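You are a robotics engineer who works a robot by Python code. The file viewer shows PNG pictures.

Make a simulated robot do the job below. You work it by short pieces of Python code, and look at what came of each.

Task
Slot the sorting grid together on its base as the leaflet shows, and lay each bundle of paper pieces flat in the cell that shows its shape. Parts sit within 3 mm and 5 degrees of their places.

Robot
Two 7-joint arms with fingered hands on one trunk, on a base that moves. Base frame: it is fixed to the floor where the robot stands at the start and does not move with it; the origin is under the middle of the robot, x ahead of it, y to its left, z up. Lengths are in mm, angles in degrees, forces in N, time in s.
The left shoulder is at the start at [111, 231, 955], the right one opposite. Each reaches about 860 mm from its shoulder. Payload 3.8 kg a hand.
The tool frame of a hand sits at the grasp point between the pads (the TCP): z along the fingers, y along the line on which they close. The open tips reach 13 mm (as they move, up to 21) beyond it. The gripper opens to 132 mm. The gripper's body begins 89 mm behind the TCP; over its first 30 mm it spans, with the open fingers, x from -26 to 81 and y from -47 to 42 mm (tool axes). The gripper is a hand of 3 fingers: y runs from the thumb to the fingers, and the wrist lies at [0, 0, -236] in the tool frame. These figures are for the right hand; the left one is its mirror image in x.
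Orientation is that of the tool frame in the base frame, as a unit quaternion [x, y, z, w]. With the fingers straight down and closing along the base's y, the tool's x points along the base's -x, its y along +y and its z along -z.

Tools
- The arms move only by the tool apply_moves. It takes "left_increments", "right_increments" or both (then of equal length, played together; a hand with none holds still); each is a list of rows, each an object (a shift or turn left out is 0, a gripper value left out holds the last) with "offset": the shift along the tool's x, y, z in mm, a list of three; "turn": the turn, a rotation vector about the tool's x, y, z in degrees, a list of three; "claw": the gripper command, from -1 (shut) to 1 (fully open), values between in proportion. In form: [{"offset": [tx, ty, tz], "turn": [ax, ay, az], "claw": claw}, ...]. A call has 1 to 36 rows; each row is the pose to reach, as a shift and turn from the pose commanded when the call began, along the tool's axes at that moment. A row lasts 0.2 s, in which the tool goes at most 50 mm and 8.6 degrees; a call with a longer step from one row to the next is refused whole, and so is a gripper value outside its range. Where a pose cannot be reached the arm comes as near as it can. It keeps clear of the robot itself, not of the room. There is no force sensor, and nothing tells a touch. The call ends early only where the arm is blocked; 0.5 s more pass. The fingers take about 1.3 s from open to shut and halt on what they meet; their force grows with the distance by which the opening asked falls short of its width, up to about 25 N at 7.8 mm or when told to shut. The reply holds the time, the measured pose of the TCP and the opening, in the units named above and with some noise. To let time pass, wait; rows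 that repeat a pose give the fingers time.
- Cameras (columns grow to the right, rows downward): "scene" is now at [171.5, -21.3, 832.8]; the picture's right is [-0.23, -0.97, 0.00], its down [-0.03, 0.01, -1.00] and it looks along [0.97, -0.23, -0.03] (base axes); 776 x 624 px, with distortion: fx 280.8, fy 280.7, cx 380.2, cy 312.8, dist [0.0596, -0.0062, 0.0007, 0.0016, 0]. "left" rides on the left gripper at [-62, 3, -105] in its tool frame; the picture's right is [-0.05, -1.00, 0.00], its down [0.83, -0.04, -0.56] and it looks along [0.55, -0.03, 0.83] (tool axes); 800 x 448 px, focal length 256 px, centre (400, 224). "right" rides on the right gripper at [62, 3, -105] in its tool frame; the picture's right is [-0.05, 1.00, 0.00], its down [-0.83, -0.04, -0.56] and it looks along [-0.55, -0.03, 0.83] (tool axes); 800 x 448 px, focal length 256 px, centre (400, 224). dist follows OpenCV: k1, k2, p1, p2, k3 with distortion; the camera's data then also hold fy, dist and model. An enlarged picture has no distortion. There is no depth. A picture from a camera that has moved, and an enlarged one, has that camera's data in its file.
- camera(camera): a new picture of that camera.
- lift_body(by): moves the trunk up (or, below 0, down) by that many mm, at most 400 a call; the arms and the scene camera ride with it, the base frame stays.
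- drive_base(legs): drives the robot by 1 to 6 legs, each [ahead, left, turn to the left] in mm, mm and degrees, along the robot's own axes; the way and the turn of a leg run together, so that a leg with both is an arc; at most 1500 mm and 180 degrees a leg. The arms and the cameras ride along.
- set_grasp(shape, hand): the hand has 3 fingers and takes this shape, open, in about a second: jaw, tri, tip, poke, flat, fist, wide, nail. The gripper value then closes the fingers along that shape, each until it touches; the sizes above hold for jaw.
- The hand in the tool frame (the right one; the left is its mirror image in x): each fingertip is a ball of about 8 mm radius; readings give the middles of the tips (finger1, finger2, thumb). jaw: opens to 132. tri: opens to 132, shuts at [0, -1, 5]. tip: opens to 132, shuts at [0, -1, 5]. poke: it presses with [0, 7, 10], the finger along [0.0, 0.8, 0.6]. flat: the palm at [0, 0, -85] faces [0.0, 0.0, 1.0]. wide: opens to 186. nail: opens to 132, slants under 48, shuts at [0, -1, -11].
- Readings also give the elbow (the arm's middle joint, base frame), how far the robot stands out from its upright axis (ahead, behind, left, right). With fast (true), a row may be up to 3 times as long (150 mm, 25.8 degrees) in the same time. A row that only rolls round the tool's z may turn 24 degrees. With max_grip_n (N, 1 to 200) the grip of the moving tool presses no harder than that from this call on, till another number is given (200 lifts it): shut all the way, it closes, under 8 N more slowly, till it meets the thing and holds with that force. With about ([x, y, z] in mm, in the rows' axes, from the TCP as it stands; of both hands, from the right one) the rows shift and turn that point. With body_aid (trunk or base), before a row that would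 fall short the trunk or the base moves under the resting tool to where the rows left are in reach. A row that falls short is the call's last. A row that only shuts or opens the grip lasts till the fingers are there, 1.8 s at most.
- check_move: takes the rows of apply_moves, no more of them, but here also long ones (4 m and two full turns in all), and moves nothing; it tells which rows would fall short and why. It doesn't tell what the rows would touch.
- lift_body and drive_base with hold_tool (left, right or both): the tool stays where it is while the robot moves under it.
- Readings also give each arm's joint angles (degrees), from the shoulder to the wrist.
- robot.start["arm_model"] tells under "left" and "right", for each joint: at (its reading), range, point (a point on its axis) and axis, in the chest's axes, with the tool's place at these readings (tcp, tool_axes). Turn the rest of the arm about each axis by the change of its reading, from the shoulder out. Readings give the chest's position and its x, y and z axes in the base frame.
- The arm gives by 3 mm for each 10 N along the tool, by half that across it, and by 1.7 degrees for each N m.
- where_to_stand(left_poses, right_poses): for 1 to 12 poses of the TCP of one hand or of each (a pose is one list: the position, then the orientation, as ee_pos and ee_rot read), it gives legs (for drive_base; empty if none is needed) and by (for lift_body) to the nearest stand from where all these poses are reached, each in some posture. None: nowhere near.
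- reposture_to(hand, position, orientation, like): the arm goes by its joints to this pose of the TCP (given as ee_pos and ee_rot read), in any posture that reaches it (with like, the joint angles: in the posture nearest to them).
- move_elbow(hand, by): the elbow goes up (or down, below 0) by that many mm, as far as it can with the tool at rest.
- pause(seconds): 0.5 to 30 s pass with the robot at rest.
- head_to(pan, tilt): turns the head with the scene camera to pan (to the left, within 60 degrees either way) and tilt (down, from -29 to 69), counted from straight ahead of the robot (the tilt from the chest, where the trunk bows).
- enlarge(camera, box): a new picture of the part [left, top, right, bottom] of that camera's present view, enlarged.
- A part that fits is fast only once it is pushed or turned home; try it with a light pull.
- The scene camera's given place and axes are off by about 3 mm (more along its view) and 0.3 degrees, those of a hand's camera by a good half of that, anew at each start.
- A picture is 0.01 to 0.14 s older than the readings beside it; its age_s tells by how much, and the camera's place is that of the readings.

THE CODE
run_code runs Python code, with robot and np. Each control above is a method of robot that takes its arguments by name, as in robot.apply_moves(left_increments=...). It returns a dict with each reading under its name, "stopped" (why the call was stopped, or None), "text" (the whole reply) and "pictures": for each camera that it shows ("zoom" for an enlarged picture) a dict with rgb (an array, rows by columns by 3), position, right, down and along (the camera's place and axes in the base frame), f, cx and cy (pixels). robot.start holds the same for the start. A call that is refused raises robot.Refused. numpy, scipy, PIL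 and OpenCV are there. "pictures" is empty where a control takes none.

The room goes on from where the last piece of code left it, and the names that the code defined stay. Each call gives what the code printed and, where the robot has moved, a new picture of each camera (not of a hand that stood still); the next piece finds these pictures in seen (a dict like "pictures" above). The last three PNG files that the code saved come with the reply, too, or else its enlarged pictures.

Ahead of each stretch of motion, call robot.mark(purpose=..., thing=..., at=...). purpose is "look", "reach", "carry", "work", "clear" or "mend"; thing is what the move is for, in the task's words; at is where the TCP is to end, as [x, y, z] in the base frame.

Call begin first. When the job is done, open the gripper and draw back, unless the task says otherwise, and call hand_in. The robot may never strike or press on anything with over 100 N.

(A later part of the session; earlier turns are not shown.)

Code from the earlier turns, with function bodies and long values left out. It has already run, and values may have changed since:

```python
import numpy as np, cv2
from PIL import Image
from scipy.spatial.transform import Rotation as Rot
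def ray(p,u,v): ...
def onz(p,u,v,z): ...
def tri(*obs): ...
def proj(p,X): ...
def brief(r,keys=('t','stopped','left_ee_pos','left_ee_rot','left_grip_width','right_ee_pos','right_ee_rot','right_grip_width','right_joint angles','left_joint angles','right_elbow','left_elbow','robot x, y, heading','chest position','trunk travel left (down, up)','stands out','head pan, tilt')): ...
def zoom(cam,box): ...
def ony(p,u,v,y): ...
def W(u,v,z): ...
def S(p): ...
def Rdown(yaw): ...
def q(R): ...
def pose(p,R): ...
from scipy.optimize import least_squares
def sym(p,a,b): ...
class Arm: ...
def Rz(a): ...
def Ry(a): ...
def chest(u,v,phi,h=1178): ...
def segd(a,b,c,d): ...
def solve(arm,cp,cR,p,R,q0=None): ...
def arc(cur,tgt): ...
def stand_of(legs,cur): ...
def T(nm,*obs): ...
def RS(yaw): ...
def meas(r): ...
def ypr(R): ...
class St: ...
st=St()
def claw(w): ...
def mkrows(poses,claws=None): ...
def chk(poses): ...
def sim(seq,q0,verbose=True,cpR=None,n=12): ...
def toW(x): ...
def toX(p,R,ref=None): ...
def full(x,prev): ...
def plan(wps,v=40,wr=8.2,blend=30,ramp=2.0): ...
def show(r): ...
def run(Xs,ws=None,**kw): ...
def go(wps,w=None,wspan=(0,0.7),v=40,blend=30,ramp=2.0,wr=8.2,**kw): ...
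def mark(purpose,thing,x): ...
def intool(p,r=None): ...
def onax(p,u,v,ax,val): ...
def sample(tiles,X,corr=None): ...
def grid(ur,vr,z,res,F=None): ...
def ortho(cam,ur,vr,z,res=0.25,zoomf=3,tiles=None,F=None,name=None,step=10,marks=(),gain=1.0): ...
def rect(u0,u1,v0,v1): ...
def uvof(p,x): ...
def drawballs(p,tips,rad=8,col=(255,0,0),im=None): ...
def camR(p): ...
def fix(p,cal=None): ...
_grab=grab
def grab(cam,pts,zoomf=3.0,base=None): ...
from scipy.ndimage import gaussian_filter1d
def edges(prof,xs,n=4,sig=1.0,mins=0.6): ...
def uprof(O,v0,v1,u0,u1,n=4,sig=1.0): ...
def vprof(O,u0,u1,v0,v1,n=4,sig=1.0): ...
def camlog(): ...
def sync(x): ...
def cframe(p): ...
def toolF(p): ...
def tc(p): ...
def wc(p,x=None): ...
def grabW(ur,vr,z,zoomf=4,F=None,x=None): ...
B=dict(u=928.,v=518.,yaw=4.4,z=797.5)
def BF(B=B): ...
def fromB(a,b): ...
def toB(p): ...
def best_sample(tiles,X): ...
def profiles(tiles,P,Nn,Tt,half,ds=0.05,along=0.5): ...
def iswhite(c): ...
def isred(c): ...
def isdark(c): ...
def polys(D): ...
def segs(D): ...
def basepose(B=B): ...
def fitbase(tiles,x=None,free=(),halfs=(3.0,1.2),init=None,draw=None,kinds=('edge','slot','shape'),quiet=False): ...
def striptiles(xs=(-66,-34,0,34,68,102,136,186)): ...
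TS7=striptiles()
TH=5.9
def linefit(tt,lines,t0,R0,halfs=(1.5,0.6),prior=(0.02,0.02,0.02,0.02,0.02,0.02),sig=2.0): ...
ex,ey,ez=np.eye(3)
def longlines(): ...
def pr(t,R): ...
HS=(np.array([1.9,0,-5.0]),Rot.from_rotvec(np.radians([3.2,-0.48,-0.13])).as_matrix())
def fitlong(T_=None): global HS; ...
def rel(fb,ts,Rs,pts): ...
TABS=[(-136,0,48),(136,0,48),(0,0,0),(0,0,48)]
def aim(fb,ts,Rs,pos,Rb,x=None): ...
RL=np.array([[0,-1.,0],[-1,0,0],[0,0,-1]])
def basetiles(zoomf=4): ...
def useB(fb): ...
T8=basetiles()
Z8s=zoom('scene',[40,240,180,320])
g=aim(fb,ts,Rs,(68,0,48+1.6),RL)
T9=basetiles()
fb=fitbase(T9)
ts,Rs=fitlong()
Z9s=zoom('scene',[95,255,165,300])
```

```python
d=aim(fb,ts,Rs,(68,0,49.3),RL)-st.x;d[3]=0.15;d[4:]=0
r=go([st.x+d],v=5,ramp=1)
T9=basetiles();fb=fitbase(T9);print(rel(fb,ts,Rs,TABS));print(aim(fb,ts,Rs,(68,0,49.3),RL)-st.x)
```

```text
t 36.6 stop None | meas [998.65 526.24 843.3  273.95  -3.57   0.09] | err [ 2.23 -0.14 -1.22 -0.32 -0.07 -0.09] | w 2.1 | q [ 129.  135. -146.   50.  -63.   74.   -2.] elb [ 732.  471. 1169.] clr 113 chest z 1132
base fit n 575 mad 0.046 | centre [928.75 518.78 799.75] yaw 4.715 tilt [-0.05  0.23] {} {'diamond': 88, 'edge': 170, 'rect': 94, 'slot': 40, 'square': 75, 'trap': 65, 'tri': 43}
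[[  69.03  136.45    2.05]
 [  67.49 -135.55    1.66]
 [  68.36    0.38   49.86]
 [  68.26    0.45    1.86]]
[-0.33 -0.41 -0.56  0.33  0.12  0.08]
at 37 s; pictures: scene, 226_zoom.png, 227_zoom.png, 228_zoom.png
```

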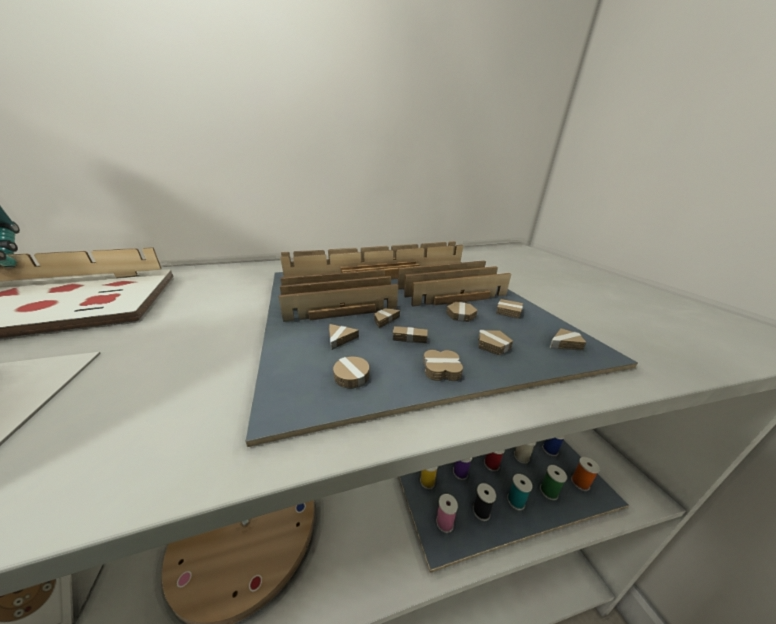

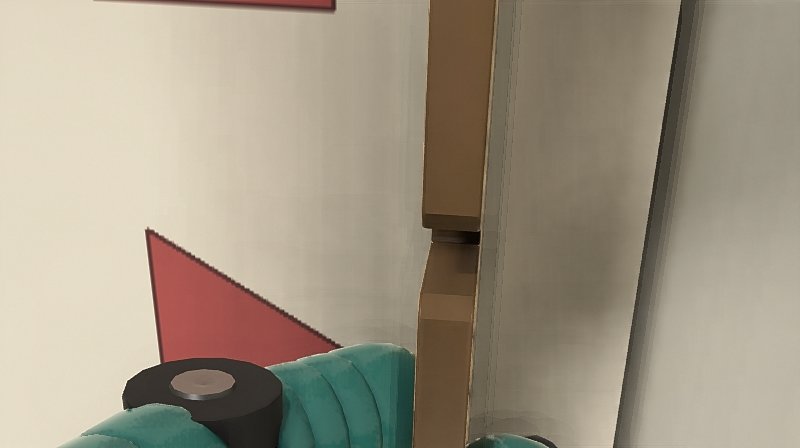

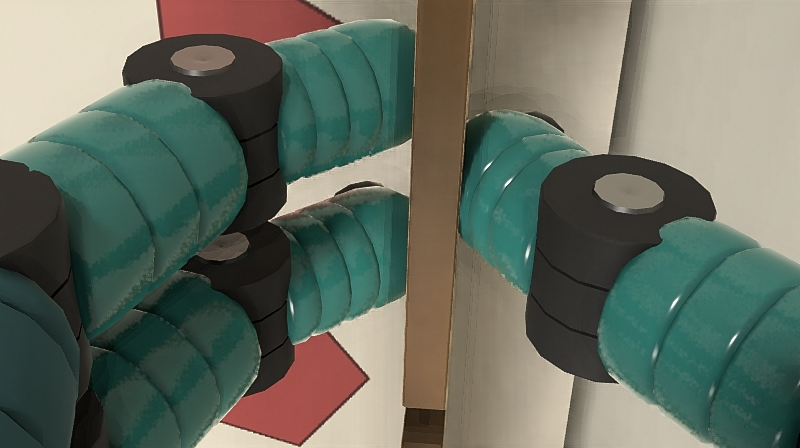

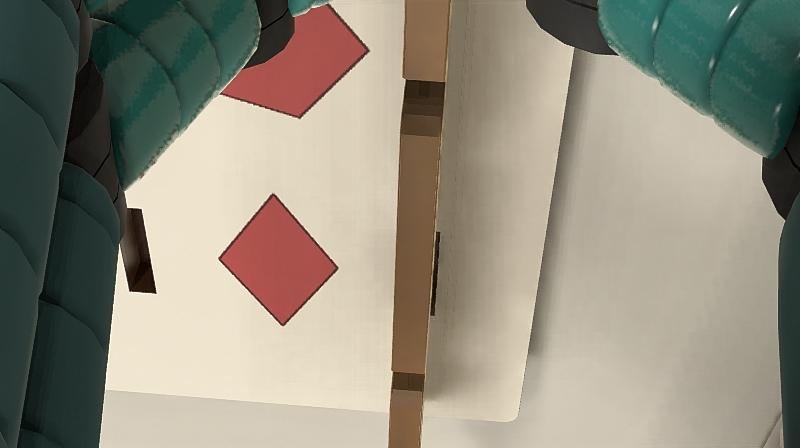

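```python
def quiet():
    Image.fromarray(np.zeros((8,8,3),np.uint8)).save('z.png')
d=aim(fb,ts,Rs,(68,0,49.0),RL)-st.x;d[4:]=0
r=go([st.x+d],v=5,ramp=1)
T9=basetiles();fb=fitbase(T9);print(rel(fb,ts,Rs,TABS));print(aim(fb,ts,Rs,(68,0,49.0),RL)-st.x);quiet()
```

```text
t 37.1 stop None | meas [997.42 525.77 842.5  274.44  -3.65   0.16] | err [ 1.32 -0.19 -1.15 -0.16 -0.15 -0.02] | w 2.1 | q [ 129.  135. -146.   50.  -63.   74.   -1.] elb [ 730.  473. 1168.] clr 113 chest z 1132
base fit n 573 mad 0.046 | centre [929.51 518.39 799.69] yaw 4.662 tilt [-0.03  0.21] {} {'diamond': 88, 'edge': 170, 'rect': 94, 'slot': 40, 'square': 75, 'trap': 64, 'tri': 42}
[[  67.06  136.58    1.25]
 [  67.32 -135.42    0.79]
 [  67.31    0.5    49.02]
 [  67.19    0.58    1.02]]
[ 0.74 -0.45 -0.03 -0.05  0.15  0.1 ]
at 37 s; pictures: scene, z.png
```

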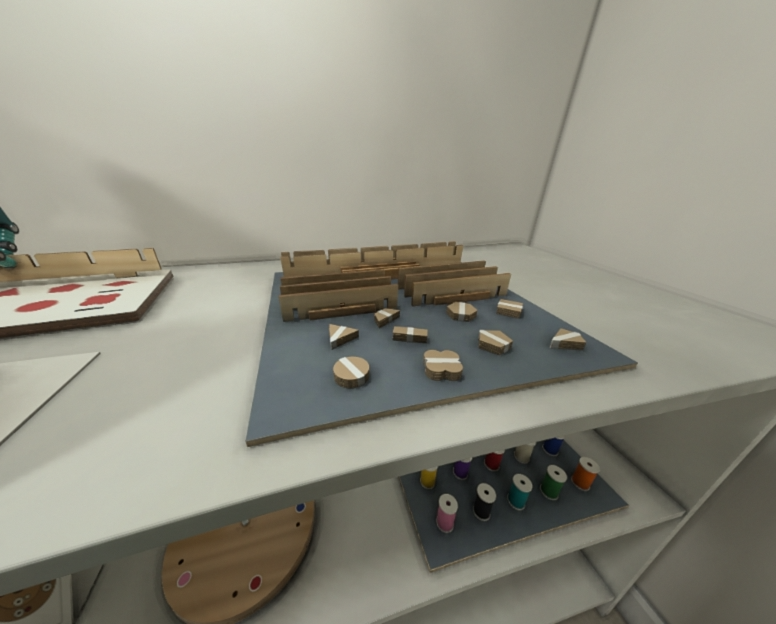

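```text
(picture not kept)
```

```python
mark('work','long strip',(997,525.5,834))
x0=st.x.copy()
r=run([x0+[0.6,-0.3,0,0,0,0],x0+[0.65,-0.3,-0.7,0,0,0],x0+[0.65,-0.3,-2,0,0,0],x0+[0.65,-0.3,-3.2,0,0,0]])
T9=basetiles();fb=fitbase(T9);ts,Rs=fitlong();print(rel(fb,ts,Rs,TABS))
Z9s=zoom('scene',[95,255,165,300]);Image.fromarray(Z9s['rgb']).save('a.png')
```

```text
t 38.2 stop None | meas [998.58 525.1  839.   274.44  -3.56   0.23] | err [ 1.84 -0.56 -1.45 -0.16 -0.06  0.06] | w 2.1 | q [ 131.  136. -146.   50.  -66.   74.   -1.] elb [ 731.  479. 1161.] clr 108 chest z 1132
base fit n 561 mad 0.041 | centre [929.55 519.02 800.1 ] yaw 4.611 tilt [-0.03  0.18] {} {'diamond': 88, 'edge': 170, 'rect': 94, 'slot': 30, 'square': 74, 'trap': 63, 'tri': 42}
strip t [ 1.88 -0.03 -4.98]  pitch 0.54 yaw -0.093 lean -3.47 {'top+': (54, -0.01, 0.02), 'top-': (24, -0.12, 0.13), 'wall': (21, -0.0, 0.01), 'n1': (3, -0.01, 0.0), 'f1': (3, -0.01, 0.0), 'n2': (3, 0.09, 0.01), 'f2': (3, -0.01, 0.0), 'n3': (3, -0.01, 0.0), 'n4': (3, 0.0, 0.0)}
[[  67.7   135.67   -2.18]
 [  67.95 -136.33   -3.1 ]
 [  67.81   -0.49   45.36]
 [  67.82   -0.33   -2.64]]
at 38 s; pictures: scene, left, a.png
```

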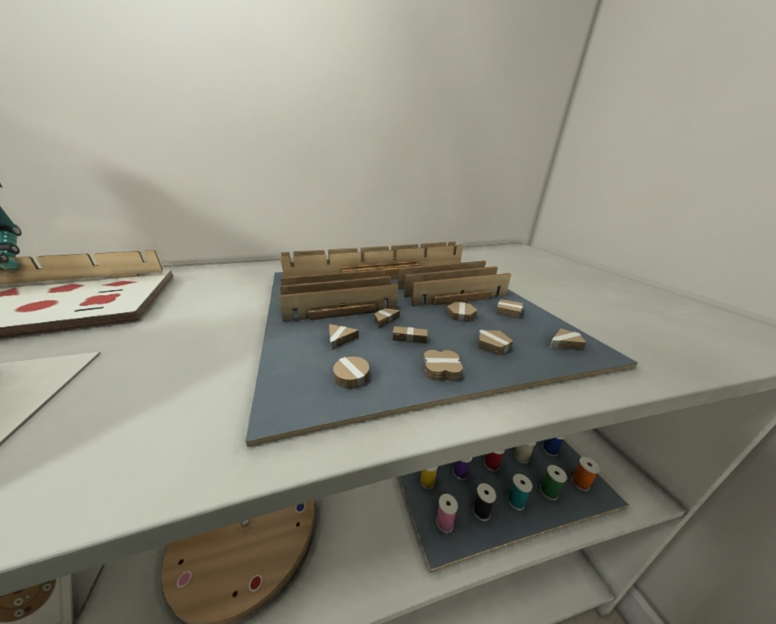

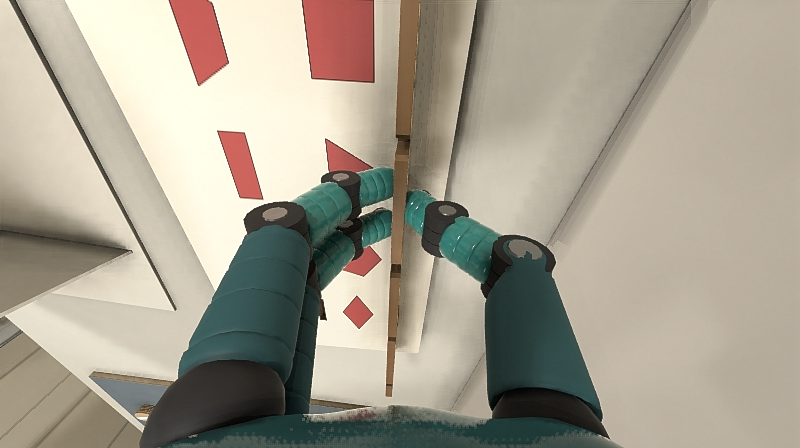

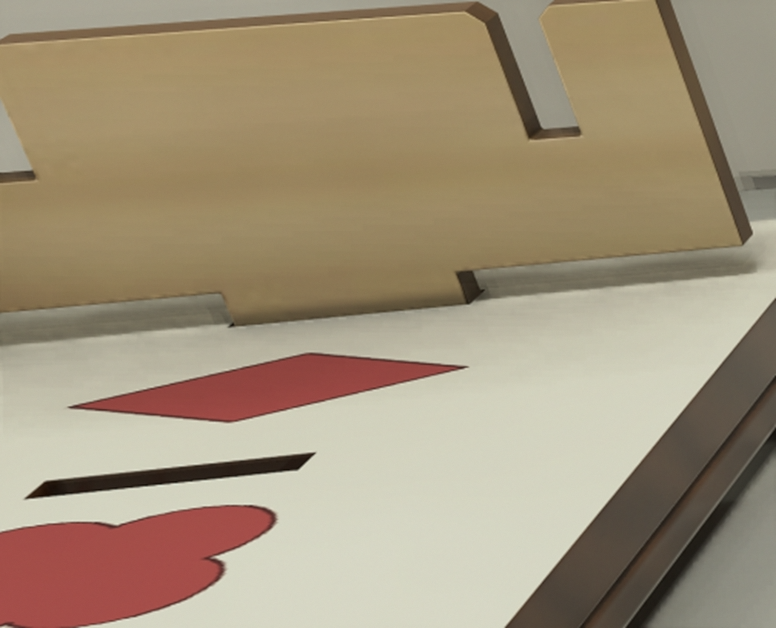

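```python
x0=st.x.copy()
r=run([x0+[0.1,0.1,-z_,0,0,0] for z_ in (1.5,3.5,5.5,7.5,9,9)])
T9=basetiles();fb=fitbase(T9);ts,Rs=fitlong();print(rel(fb,ts,Rs,TABS))
Z9s=zoom('scene',[95,255,165,300]);Image.fromarray(Z9s['rgb']).save('a.png')
```

```text
t 39.5 stop None | meas [998.39 525.06 832.9  274.52  -3.57   0.07] | err [ 1.54 -0.71  1.45 -0.08 -0.07 -0.1 ] | w 2.1 | q [ 136.  137. -147.   48.  -69.   75.   -0.] elb [ 729.  474. 1151.] clr 97 chest z 1132
base fit n 551 mad 0.042 | centre [928.97 519.14 797.25] yaw 4.563 tilt [-0.09  0.24] {} {'diamond': 88, 'edge': 172, 'rect': 94, 'slot': 24, 'square': 73, 'trap': 62, 'tri': 38}
strip t [ 1.65  0.02 -5.78]  pitch 0.60 yaw -0.007 lean -3.44 {'top+': (54, -0.01, 0.02), 'top-': (24, -0.15, 0.07), 'wall': (21, -0.0, 0.01), 'n1': (3, 0.01, 0.0), 'f1': (3, -0.04, 0.0), 'n2': (3, 0.04, 0.01), 'f2': (3, -0.05, 0.01), 'n3': (3, 0.11, 0.0), 'end': (3, -0.01, 0.02)}
[[  68.46  135.89   -7.47]
 [  68.51 -136.11   -8.36]
 [  68.45   -0.27   40.09]
 [  68.49   -0.11   -7.91]]
at 40 s; pictures: scene, left, a.png
```

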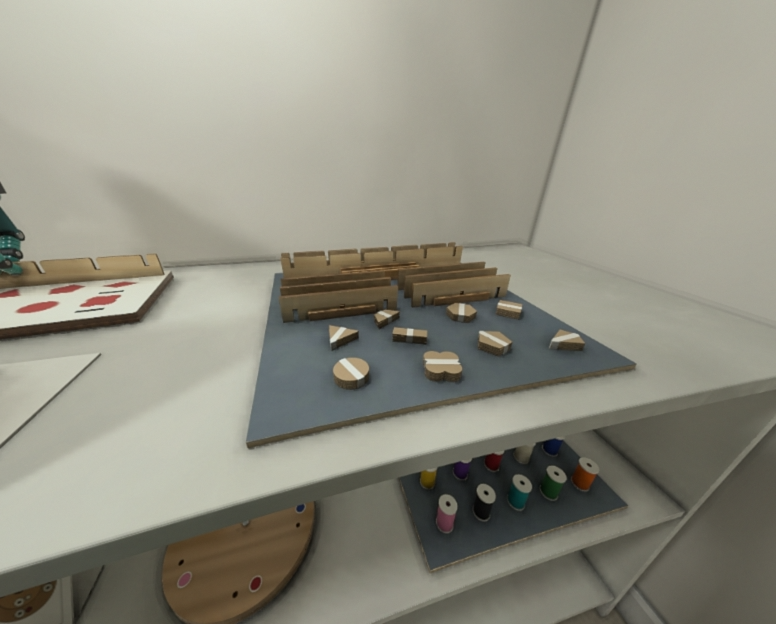

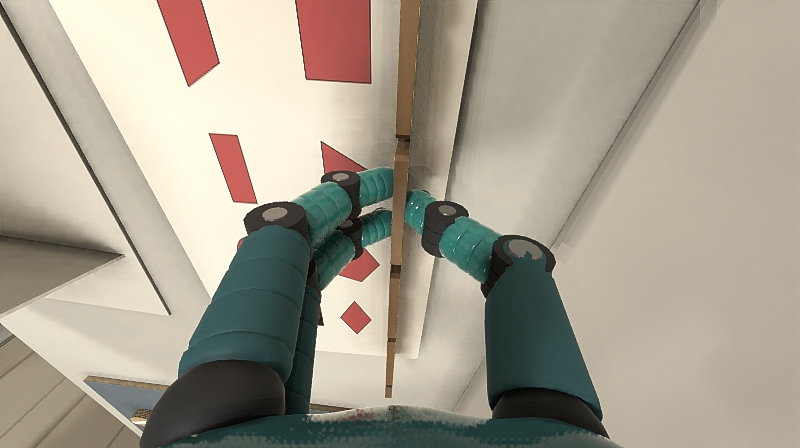

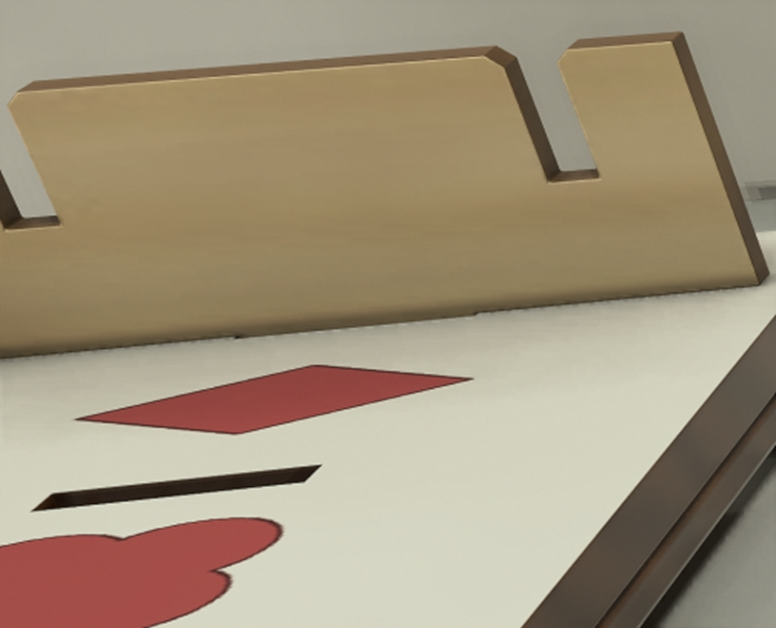

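```python
x0=st.x.copy()
r=run([x0+[0,0,z_,0,0,0] for z_ in (2,4,5.5)])
T9=basetiles();fb=fitbase(T9);ts,Rs=fitlong();print(rel(fb,ts,Rs,TABS))
Z9s=zoom('scene',[95,255,165,300]);Image.fromarray(Z9s['rgb']).save('a.png')
```

```text
t 40.4 stop None | meas [998.16 524.19 834.4  274.69  -3.48   0.14] | err [ 1.31 -1.57 -2.55  0.09  0.01 -0.03] | w 2.1 | q [ 134.  137. -146.   49.  -69.   75.    0.] elb [ 728.  478. 1155.] clr 101 chest z 1134
base fit n 552 mad 0.042 | centre [929.38 519.47 800.98] yaw 4.532 tilt [-0.06  0.2 ] {} {'diamond': 88, 'edge': 169, 'rect': 94, 'slot': 26, 'square': 73, 'trap': 62, 'tri': 40}
strip t [ 2.34 -0.03 -3.87]  pitch -0.17 yaw -0.078 lean -3.42 {'top+': (53, -0.01, 0.04), 'top-': (24, -0.13, 0.15), 'wall': (21, 0.0, 0.01), 'n1': (3, -0.08, 0.0), 'f1': (3, 0.03, 0.0), 'n2': (3, 0.15, 0.0), 'f2': (3, -0.03, 0.0), 'n4': (3, 0.0, 0.0)}
[[  67.59  134.29   -9.36]
 [  68.35 -137.69   -6.81]
 [  67.98   -1.25   39.91]
 [  67.97   -1.7    -8.09]]
at 40 s; pictures: scene, a.png
```

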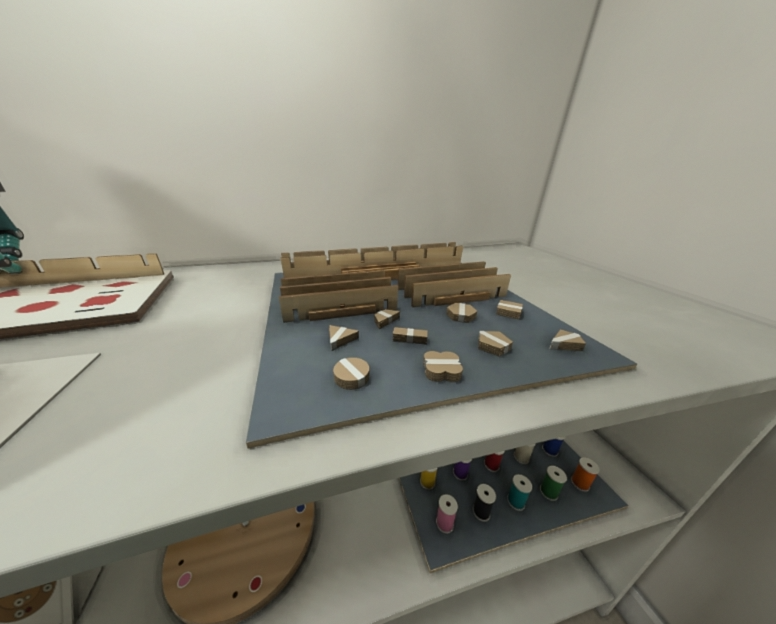

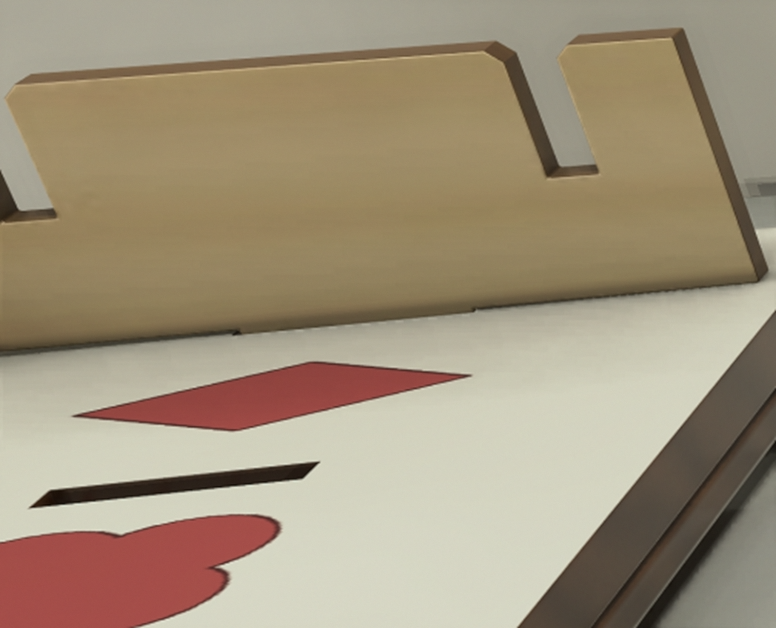

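```python
def score(info):return sum(v[0] for k,v in info.items() if k[0] in 'nfe' and abs(v[1])<0.45 and v[2]<0.15)-sum(abs(v[1]) for k,v in info.items() if k[0] in 'nfe' and abs(v[1])<0.45)
def fitlong(T_=None,dz=(0,-1,1,-2,2),quiet=False):
    global HS
    T_=T_ or striptiles();tt=[tc(t) for t in T_];best=None
    for z_ in dz:
        t,R,info=linefit(tt,longlines(),HS[0]+[0,0,z_],HS[1]);s=score(info)
        if best is None or s>best[0]:best=(s,t,R,info)
        if s>19.5:break
    s,t,R,info=best;HS=(t,R);print('strip',pr(t,R),'score %.1f'%s,{str(k):v for k,v in info.items() if k[0] in 'tw' or s<19});return t,R
HS=(np.array([1.8,0,-4.2]),Rot.from_rotvec(np.radians([3.4,-0.55,-0.1])).as_matrix())
ts,Rs=fitlong();print(rel(fb,ts,Rs,TABS))
B.update(u=929.3,v=519.5,z=800.,yaw=4.5)
mark('clear','long strip',(997,525,890))
x0=st.x.copy()
r=run([x0+[0,0,-1.5,0,0,0]]*2,[7,14])
mark('reach','long strip',(948.2,-68,833))
r=go([np.r_[x0[:2],885,x0[3:]],(948.2,-68,885,270.13,-3.3,0),(948.2,-68,862,270.13,-3.3,0)],w=12.5,v=[25,45,25],blend=[25,20,0])
TH_=striptiles()
tt=[wc(t) for t in TH_]
O=ortho('left',(935,990),(-275,15),834.7,res=0.2,tiles=tt,name='o1.png')
for v_ in (-5,-50,-140,-200,-250):print(v_,uprof(O,v_-5,v_+5,943,954,3))
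print(vprof(O,946.5,950,-270,10,12))
```

```text
strip t [ 1.65 -0.04 -5.38]  pitch 0.95 yaw -0.074 lean -3.59 score 20.5 {'top+': (54, -0.0, 0.02), 'top-': (24, -0.15, 0.11), 'wall': (21, 0.0, 0.01)}
[[  68.    135.93   -5.2 ]
 [  68.42 -136.06   -7.95]
 [  68.08   -0.55   41.42]
 [  68.21   -0.06   -6.58]]
t 41.5 stop None | meas [998.27 524.62 834.8  274.52  -3.64   0.15] | err [ 1.43 -1.14 -0.65 -0.07 -0.15 -0.02] | w 14.5 | q [ 135.  137. -146.   49.  -69.   75.   -0.] elb [ 729.  477. 1153.] clr 101 chest z 1134
t 45.4 stop None | meas [950.35 -68.51 861.6  270.21  -3.49   0.11] | err [ 2.15 -0.51 -0.4   0.08 -0.19  0.11] | w 13.7 | q [ 110.   75. -117.   63.  -56.   68.   61.] elb [ 809.  166. 1207.] clr 180 chest z 1134
-5 [(945.46, 18.7), (951.83, 36.8), (952.41, 33.0)]
-50 [(945.53, 11.3), (951.6, 27.7), (952.23, 34.1)]
-140 [(945.09, 20.7), (951.34, 53.3), (953.29, 1.8)]
-200 [(945.17, 26.4), (950.66, 14.5), (950.94, 13.0)]
-250 [(944.85, 45.1), (947.25, 0.8), (950.59, 46.8)]
[(-254.24, 46.2), (-241.19, 16.0), (-235.78, 37.6), (-230.8, 31.1), (-172.11, 25.6), (-169.8, 47.6), (-163.8, 49.3), (-97.07, 30.9), (-96.17, 20.0), (-36.46, 13.2), (-32.44, 17.8), (-28.29, 30.2)]
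at 45 s; pictures: scene, left, o1.png
```

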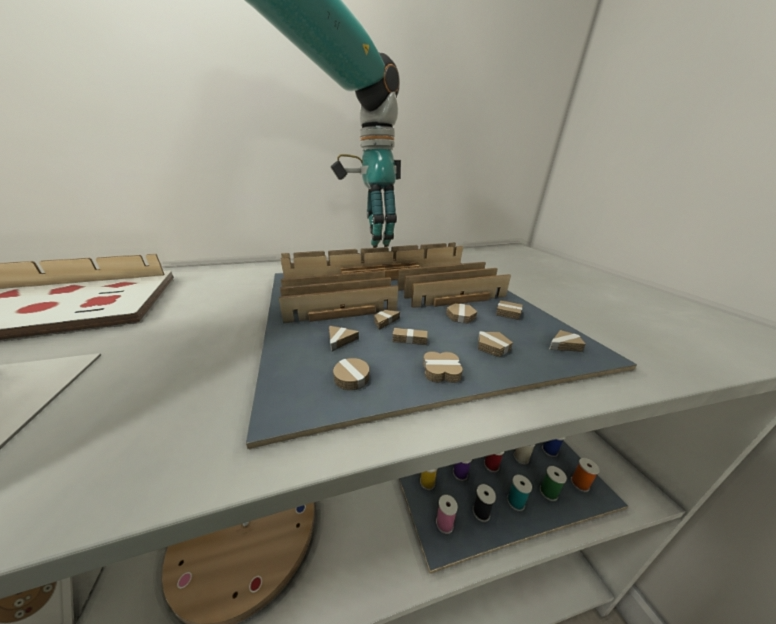

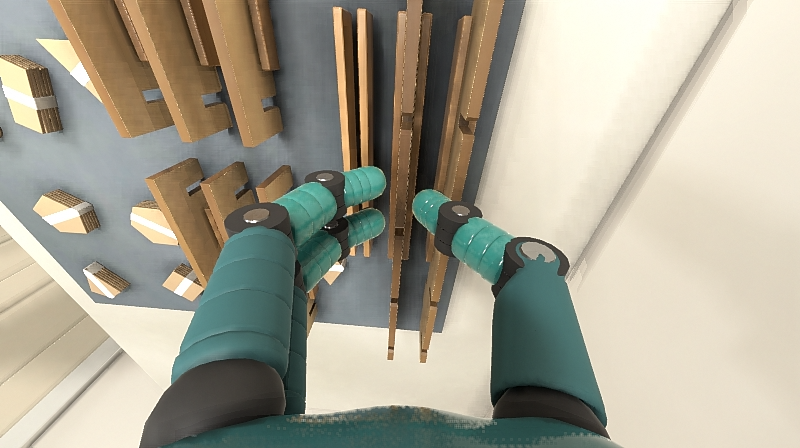

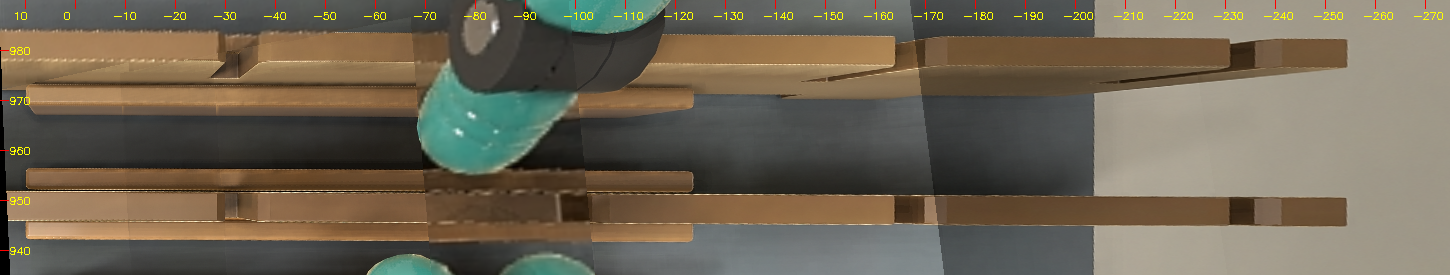

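```python
Z10=zoom('scene',[0,235,180,340]);Image.fromarray(Z10['rgb']).save('a.png')
r=go([(948.4,-66.5,846,269.85,-3.3,0),(948.4,-66.5,832.5,269.85,-3.3,0)],v=[20,12],blend=5,ramp=1.5)
mark('carry','long strip',(929,519,845))
r=run([st.x.copy()],[0])
g=np.r_[fromB(0,0),856,270+B['yaw'],-3.55,0.17]+[0.3,1.5,0,0,0,0]
r=go([(948.4,-66.5,845,269.85,-3.3,0),(948.4,-66.5,892,269.85,-3.3,0),np.r_[g[:2],885,g[3:]],g],v=[12,25,44,18],blend=[4,18,18,0])
HS=(np.array([1.0,0,-5.0]),Rot.from_rotvec(np.radians([3.3,-0.48,-0.1])).as_matrix())
T9=basetiles();fb=fitbase(T9);ts,Rs=fitlong();print(rel(fb,ts,Rs,TABS));print(aim(fb,ts,Rs,(0,0,49.0),RL)-st.x)
```

```text
t 46.5 stop None | meas [949.77 -65.26 833.5  269.73  -3.4    0.2 ] | err [ 1.37  1.24  1.   -0.12 -0.1   0.2 ] | w 13.8 | q [ 106.   74. -117.   62.  -56.   65.   60.] elb [ 812.  162. 1192.] clr 176 chest z 1134
t 47.6 stop None | meas [949.79 -65.86 832.4  269.73  -3.4    0.2 ] | err [ 1.39  0.64 -0.1  -0.12 -0.1   0.2 ] | w 3.3 | q [ 106.   74. -117.   62.  -55.   65.   60.] elb [ 815.  164. 1190.] clr 175 chest z 1134
t 52.0 stop None | meas [931.28 520.52 852.8  274.2   -3.72   0.25] | err [ 1.68 -0.48 -3.2  -0.3  -0.17  0.08] | w 3.5 | q [  87.  137. -131.   77.  -43.   56.   -2.] elb [ 701.  480. 1255.] clr 153 chest z 1133
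base fit n 613 mad 0.039 | centre [929.63 519.08 800.73] yaw 4.761 tilt [0.12 0.36] {} {'diamond': 88, 'edge': 129, 'rect': 51, 'slot': 99, 'square': 74, 'trap': 73, 'tri': 99}
strip t [ 2.48  1.02 -4.3 ]  pitch 0.72 yaw 0.243 lean -4.41 score 16.8 {'top+': (54, -0.01, 0.02), 'top-': (24, -0.11, 0.32), 'wall': (21, -0.0, 0.01), 'n1': (3, -0.02, 0.0), 'f1': (3, -0.01, 0.0), 'n2': (3, 0.1, 0.0), 'f2': (3, 0.01, 0.0), 'n3': (3, -0.02, 0.0), 'end': (2, 0.01, 0.02)}
[[   1.41  135.96   12.06]
 [  -1.18 -136.03   11.22]
 [  -0.51   -0.18   59.63]
 [   0.11   -0.03   11.64]]
[  0.43   0.27 -10.65   0.56  -0.74   0.17]
at 52 s; pictures: scene, left, a.png
```

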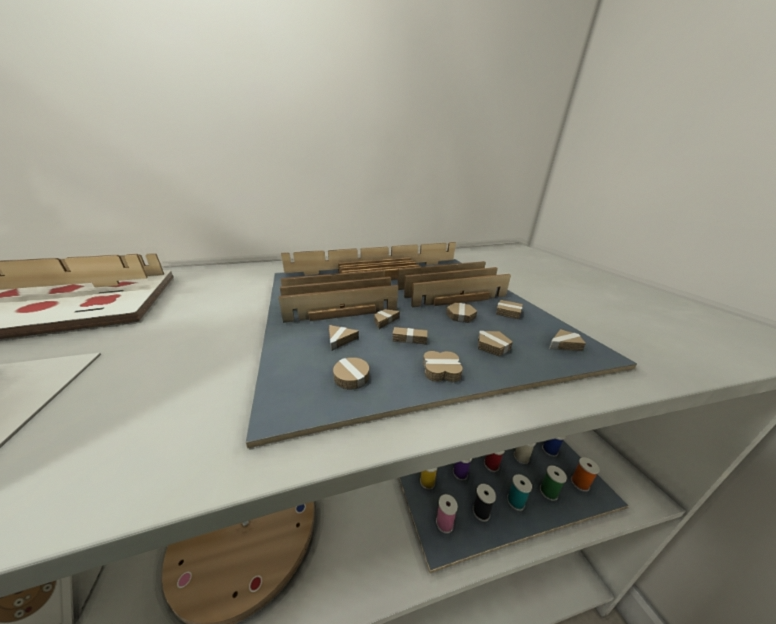

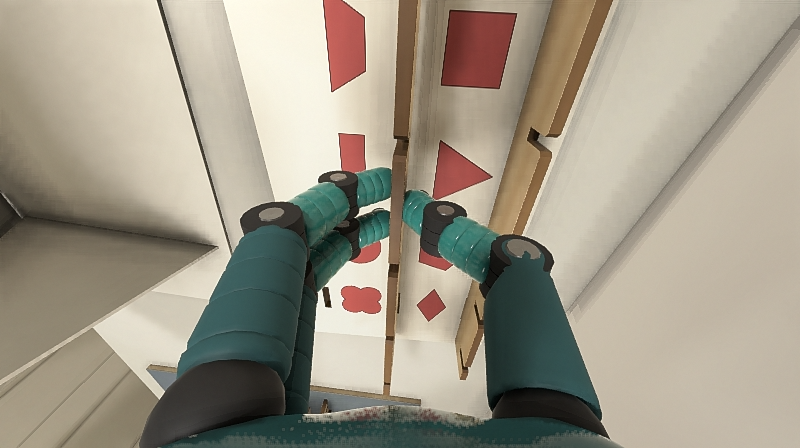

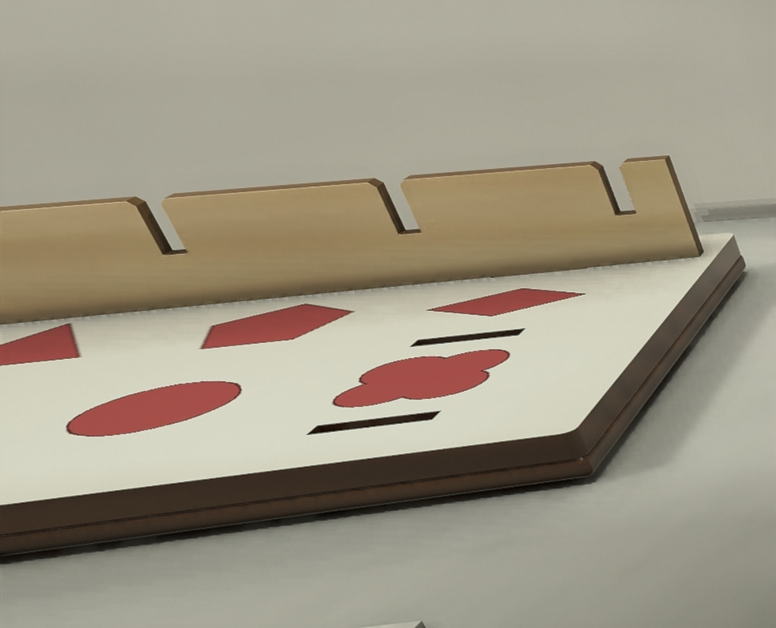

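```python
TH=5.85
_ll=longlines
def longlines():return [l for l in _ll() if l[4]!='top-']
ts,Rs=fitlong()
def look(a0,h=49.0):
    global fb,ts,Rs,T9
    T9=basetiles();fb=fitbase(T9);ts,Rs=fitlong();print(rel(fb,ts,Rs,TABS).tolist().__repr__()[:0],rel(fb,ts,Rs,TABS)[:3].ravel());d=aim(fb,ts,Rs,(a0,0,h),RLp)-st.x;print('corr',d);return d
RLp=RL@Rot.from_rotvec([0,np.radians(-0.15),0]).as_matrix()
print(rel(dict(R=np.eye(3),t=np.zeros(3)),np.zeros(3),RLp,TABS))
g=aim(fb,ts,Rs,(0,0,49.3),RLp)
r=go([np.r_[g[:2],g[2]+4,g[3:]],g],v=[8,4],blend=3,ramp=1.5)
d=look(0);quiet()
```

```text
strip t [ 2.37  1.03 -4.55]  pitch 0.83 yaw 0.248 lean -4.36 score 19.6 {'top+': (54, -0.0, 0.02), 'wall': (21, -0.0, 0.01)}
[[   0.    136.13  -47.64]
 [   0.   -135.87  -48.36]
 [   0.      0.      0.  ]
 [   0.      0.13  -48.  ]]
t 53.0 stop None | meas [931.76 521.64 844.5  275.1   -4.2    0.41] | err [ 1.73  0.48 -0.9   0.03  0.04  0.1 ] | w 3.5 | q [  89.  135. -134.   76.  -41.   56.   -2.] elb [ 708.  478. 1249.] clr 149 chest z 1133
base fit n 478 mad 0.037 | centre [928.17 519.26 800.19] yaw 4.443 tilt [-0.18  0.43] {} {'diamond': 88, 'edge': 80, 'rect': 46, 'slot': 60, 'square': 55, 'trap': 67, 'tri': 82}
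strip t [ 2.37  1.03 -4.55]  pitch 0.86 yaw 0.259 lean -4.36 score 20.5 {'top+': (54, 0.0, 0.02), 'wall': (21, -0.01, 0.01)}
 [   0.68  135.87    2.11    2.19 -136.13    1.6     1.19   -0.22   49.85]
corr [-1.22  0.14 -0.85 -0.3  -0.29 -0.04]
at 53 s; pictures: scene, left, z.png
```

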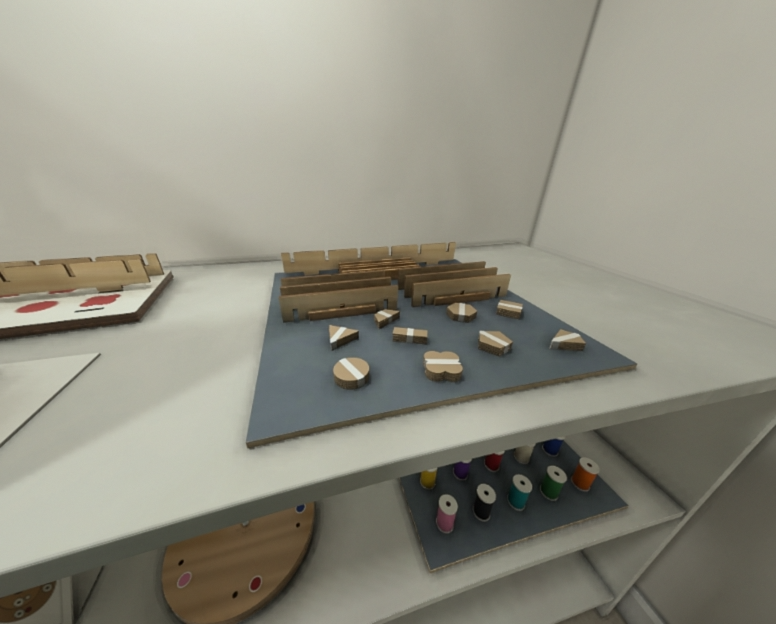

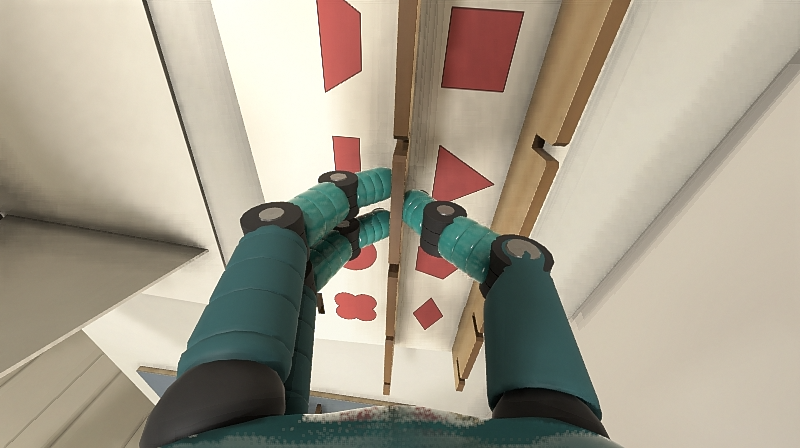

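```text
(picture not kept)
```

```python
def corr(a0,h):
    """shift and yaw only, that put the tabs over the slots"""
    P=rel(fb,ts,Rs,TABS[:2]);da=a0-P[:,0].mean();db=-P[:,1].mean();dz=h-P[:,2].mean();dy=np.degrees((P[0,0]-P[1,0])/272)
    s=fromB(da,db)-fromB(0,0);return np.array([s[0],s[1],dz,dy,0,0])
d=corr(0,1.0);d[3]*=0.8;print(d)
r=go([st.x+d],v=5,ramp=1)
look(0);print(corr(0,1.0));quiet()
```

```text
[-1.44  0.02 -0.85 -0.25  0.    0.  ]
t 53.7 stop None | meas [930.28 520.41 843.4  275.09  -4.29   0.34] | err [ 1.69 -0.77 -1.15  0.28 -0.04  0.03] | w 3.5 | q [  88.  136. -134.   76.  -41.   55.   -2.] elb [ 704.  474. 1248.] clr 149 chest z 1133
base fit n 504 mad 0.039 | centre [928.45 518.95 799.85] yaw 4.222 tilt [-0.22  0.38] {} {'diamond': 88, 'edge': 82, 'rect': 45, 'slot': 67, 'square': 68, 'trap': 68, 'tri': 86}
strip t [ 2.37  1.02 -4.55]  pitch 0.85 yaw 0.253 lean -4.36 score 20.5 {'top+': (54, 0.0, 0.02), 'wall': (21, -0.0, 0.01)}
 [  -0.95  136.3     1.66    0.43 -135.69    0.98   -0.54    0.18   49.32]
corr [ 0.54 -0.15 -0.33 -0.28 -0.33 -0.01]
[ 0.28 -0.28 -0.32 -0.29  0.    0.  ]
at 54 s; pictures: scene, z.png
```

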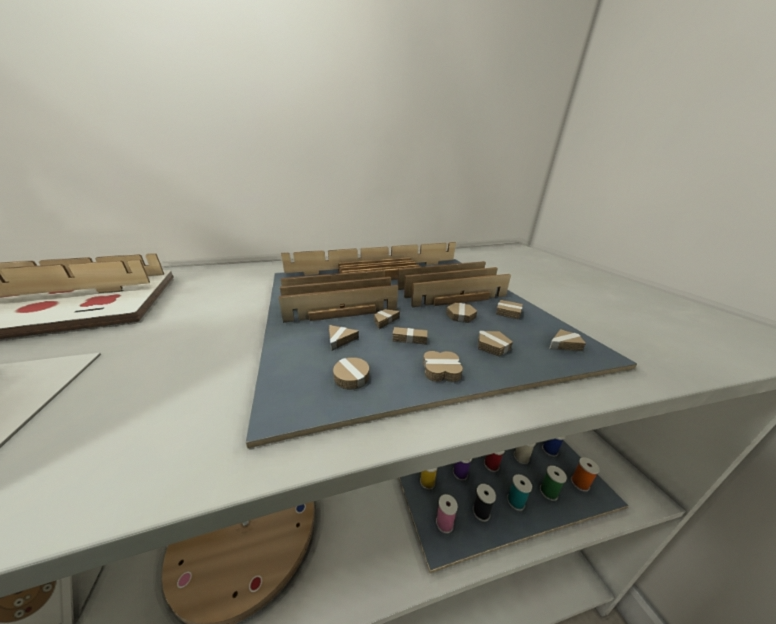

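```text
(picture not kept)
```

```python
def ease(d,ax,h,amp=0.6,depth=3.2):
    """d: correction to the height h above the mouth; ax: the way of the feel"""
    x0=st.x+d;A=np.r_[ax,0,0,0,0];Dz=np.array([0,0,-1.,0,0,0])
    return run([x0,x0+Dz*(h+0.2),x0+Dz*(h+0.9)+A*amp,x0+Dz*(h+1.3)-A*amp,x0+Dz*(h+2),x0+Dz*(h+depth)])
mark('work','long strip',(929,520.5,834))
AX=fromB(1,0)-fromB(0,0)
r=ease(corr(0,1.0),AX,1.0)
look(0);quiet()
```

```text
t 55.3 stop None | meas [929.77 520.41 837.4  274.61  -4.28   0.35] | err [ 0.9  -0.49 -2.63  0.08 -0.04  0.05] | w 3.4 | q [  89.  135. -135.   76.  -41.   55.   -2.] elb [ 707.  477. 1246.] clr 147 chest z 1133
base fit n 481 mad 0.039 | centre [929.12 519.51 799.78] yaw 4.403 tilt [-0.23  0.39] {} {'diamond': 88, 'edge': 80, 'rect': 42, 'slot': 68, 'square': 54, 'trap': 65, 'tri': 84}
strip t [ 2.38  0.89 -4.62]  pitch 1.13 yaw 0.045 lean -4.91 score 20.7 {'top+': (54, -0.0, 0.02), 'wall': (21, -0.0, 0.01)}
 [  -0.12  135.71   -2.04   -0.09 -136.29   -4.07   -0.86   -0.65   44.94]
corr [ 0.76  0.66  4.04  0.02 -0.91  0.28]
at 55 s; pictures: scene, left, z.png
```

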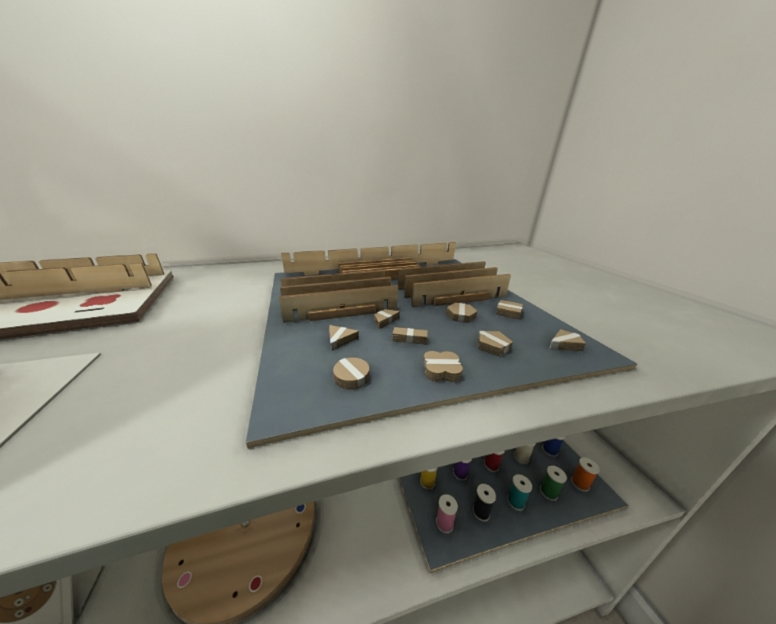

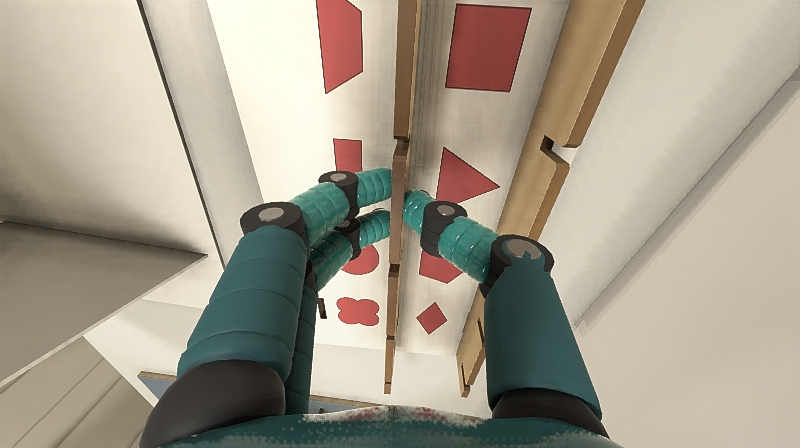

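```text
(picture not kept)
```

```python
x0=st.x+np.r_[AX*0.6,0,0,0,0]+[0,0.4,0,0,0,0]
r=run([x0+[0,0,-z_,0,0,0] for z_ in (2,4.5,7,9.5,11.5,13,13)])
HS=(HS[0]+[0,0,-1.5],HS[1]);look(0)
zh=st.x[2]+(B['z']-S(fb['bp'])[2])
print('unloaded at',zh)
r=run([np.r_[x0[:2],z_,x0[3:]] for z_ in (zh-3,zh+1,zh+3.5)])
HS=(HS[0]+[0,0,1],HS[1]);look(0);quiet()
```

```text
t 56.8 stop None | meas [930.58 520.47 833.   274.77  -4.2    0.42] | err [ 1.1  -0.87  5.97  0.25  0.04  0.12] | w 4.2 | q [  90.  134. -137.   75.  -40.   54.   -3.] elb [ 713.  476. 1242.] clr 144 chest z 1133
base fit n 360 mad 0.037 | centre [928.53 519.67 792.95] yaw 4.312 tilt [-0.31  0.42] {} {'diamond': 41, 'edge': 39, 'rect': 38, 'slot': 24, 'square': 75, 'trap': 65, 'tri': 78}
strip t [ 2.33  1.14 -5.75]  pitch 0.79 yaw 0.275 lean -4.01 score 20.7 {'top+': (54, -0.0, 0.02), 'wall': (21, -0.0, 0.01)}
 [   0.47  135.63   -7.99   -0.04 -136.37   -8.18    0.15   -0.4    39.91]
corr [-0.13  0.34  9.09  0.12 -0.08 -0.11]
unloaded at 834.0805473299595
t 57.9 stop None | meas [931.23 521.23 835.8  274.61  -4.11   0.51] | err [ 1.76 -0.12 -1.78  0.09  0.13  0.2 ] | w 4.3 | q [  89.  134. -136.   76.  -40.   54.   -3.] elb [ 710.  476. 1245.] clr 146 chest z 1132
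base fit n 470 mad 0.036 | centre [928.71 519.96 800.55] yaw 4.405 tilt [-0.2  0.4] {} {'diamond': 88, 'edge': 79, 'rect': 41, 'slot': 58, 'square': 57, 'trap': 65, 'tri': 82}
strip t [ 2.44  1.02 -4.86]  pitch 1.31 yaw 0.108 lean -4.30 score 17.9 {'top+': (54, -0.0, 0.02), 'wall': (21, 0.0, 0.01), 'n1': (3, 0.0, 0.0), 'f1': (3, -0.01, 0.0), 'n2': (3, 0.04, 0.0), 'f2': (3, -0.03, 0.0), 'n3': (3, -0.01, 0.0), 'n4': (3, 0.01, 0.01)}
 [   0.45  135.68   -4.64    0.12 -136.3    -7.42    0.07   -0.8    41.97]
corr [-0.12  0.71  7.02  0.09 -0.26  0.43]
at 58 s; pictures: scene, z.png
```

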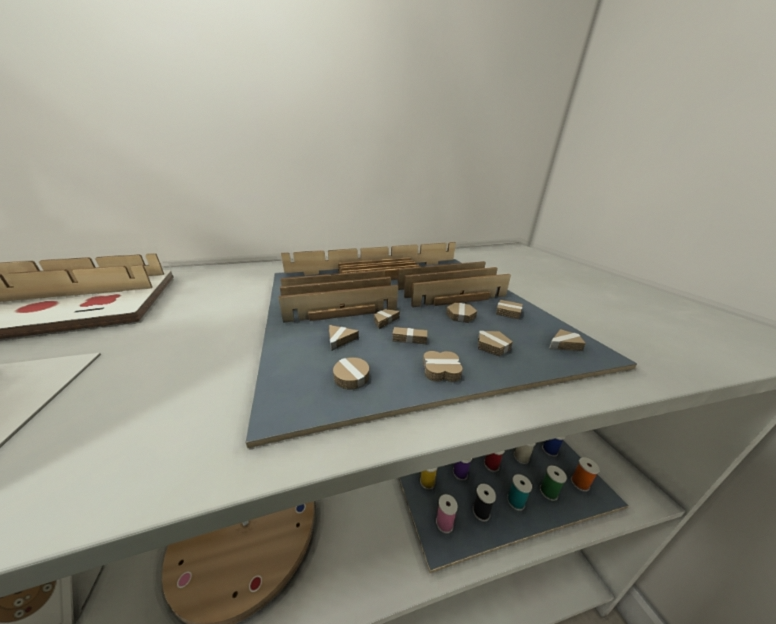

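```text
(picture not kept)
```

```python
x0=st.x.copy()
r=run([x0+[0,0,-z_,0,0,0] for z_ in (2,4,5)])
mark('clear','long strip',(929,521,885))
x0=st.x.copy()
r=run([x0,x0+[0,0,1.5,0,0,0]],[7,16])
mark('reach','long strip',(979.7,-68,833))
p3=(979.7,-68,832.5,269.85,-3.6,0)
def up(x,z):return np.r_[x[:2],z,x[3:]]
r=go([up(x0,885),up(p3,885),up(p3,850),p3],w=17,v=[25,45,25,12],blend=[25,20,5,0])
mark('carry','long strip',(861,514,845))
r=run([st.x.copy()],[0])
g=np.r_[fromB(-68,0),853,270+B['yaw'],-4.0,0.3]+[0.0,1.3,0,0,0,0]
r=go([up(p3,845),up(p3,892),(900,130,892,272,-3.8,0.1),up(g,888),g],v=[12,25,44,44,18],blend=[4,18,60,18,0])
HS=(np.array([1.5,0.3,-4.8]),Rot.from_rotvec(np.radians([3.8,-0.7,0])).as_matrix())
look(-68);print(corr(-68,1.0));quiet()
```

```text
t 58.6 stop None | meas [929.99 519.84 832.6  274.69  -4.12   0.34] | err [ 0.52 -1.5   0.02  0.17  0.12  0.03] | w 4.3 | q [  90.  134. -136.   76.  -40.   54.   -3.] elb [ 714.  475. 1244.] clr 145 chest z 1132
t 59.5 stop None | meas [931.02 519.34 831.7  274.53  -4.28   0.36] | err [ 1.54 -2.   -2.38  0.01 -0.04  0.05] | w 12.9 | q [  90.  134. -136.   76.  -40.   54.   -3.] elb [ 711.  476. 1242.] clr 145 chest z 1132
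t 63.9 stop None | meas [979.4  -68.62 831.5  269.72  -3.67  -0.02] | err [-0.3  -0.62 -1.   -0.13 -0.07 -0.02] | w 16.2 | q [ 86.  70. -76.  48. -77.  80.  57.] elb [ 816.  165. 1122.] clr 148 chest z 1134
t 65.3 stop None | meas [979.52 -68.7  831.2  269.72  -3.67  -0.02] | err [-0.18 -0.7  -1.3  -0.13 -0.07 -0.02] | w 2.1 | q [ 86.  70. -76.  48. -77.  80.  57.] elb [ 816.  165. 1122.] clr 148 chest z 1134
t 69.6 stop None | meas [861.87 515.29 851.3  274.6   -3.88   0.25] | err [ 0.36 -0.17 -1.7   0.1   0.12 -0.05] | w 1.8 | q [  63.  140. -124.   96.  -29.   42.   -8.] elb [ 684.  456. 1310.] clr 136 chest z 1132
base fit n 393 mad 0.033 | centre [929.56 519.5  799.11] yaw 4.411 tilt [-0.22  0.24] {} {'edge': 101, 'rect': 81, 'square': 66, 'trap': 77, 'tri': 68}
strip t [ 1.3   0.39 -3.11]  pitch -0.72 yaw 0.016 lean -3.10 score 15.8 {'top+': (54, -0.0, 0.03), 'wall': (21, 0.07, 0.09), 'n1': (3, 0.02, 0.01), 'n2': (3, 0.02, 0.02), 'f2': (3, -0.05, 0.03), 'n3': (3, 0.06, 0.03), 'n4': (2, -0.04, 0.01), 'end': (2, 0.02, 0.03)}
 [ -69.41  135.08    5.78  -68.8  -136.85   11.78  -68.54    0.17   56.77]
corr [ 0.55 -0.02 -7.73 -0.12  0.68 -1.41]
[ 1.03  0.97 -7.78 -0.13  0.    0.  ]
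at 70 s; pictures: scene, left, z.png
```

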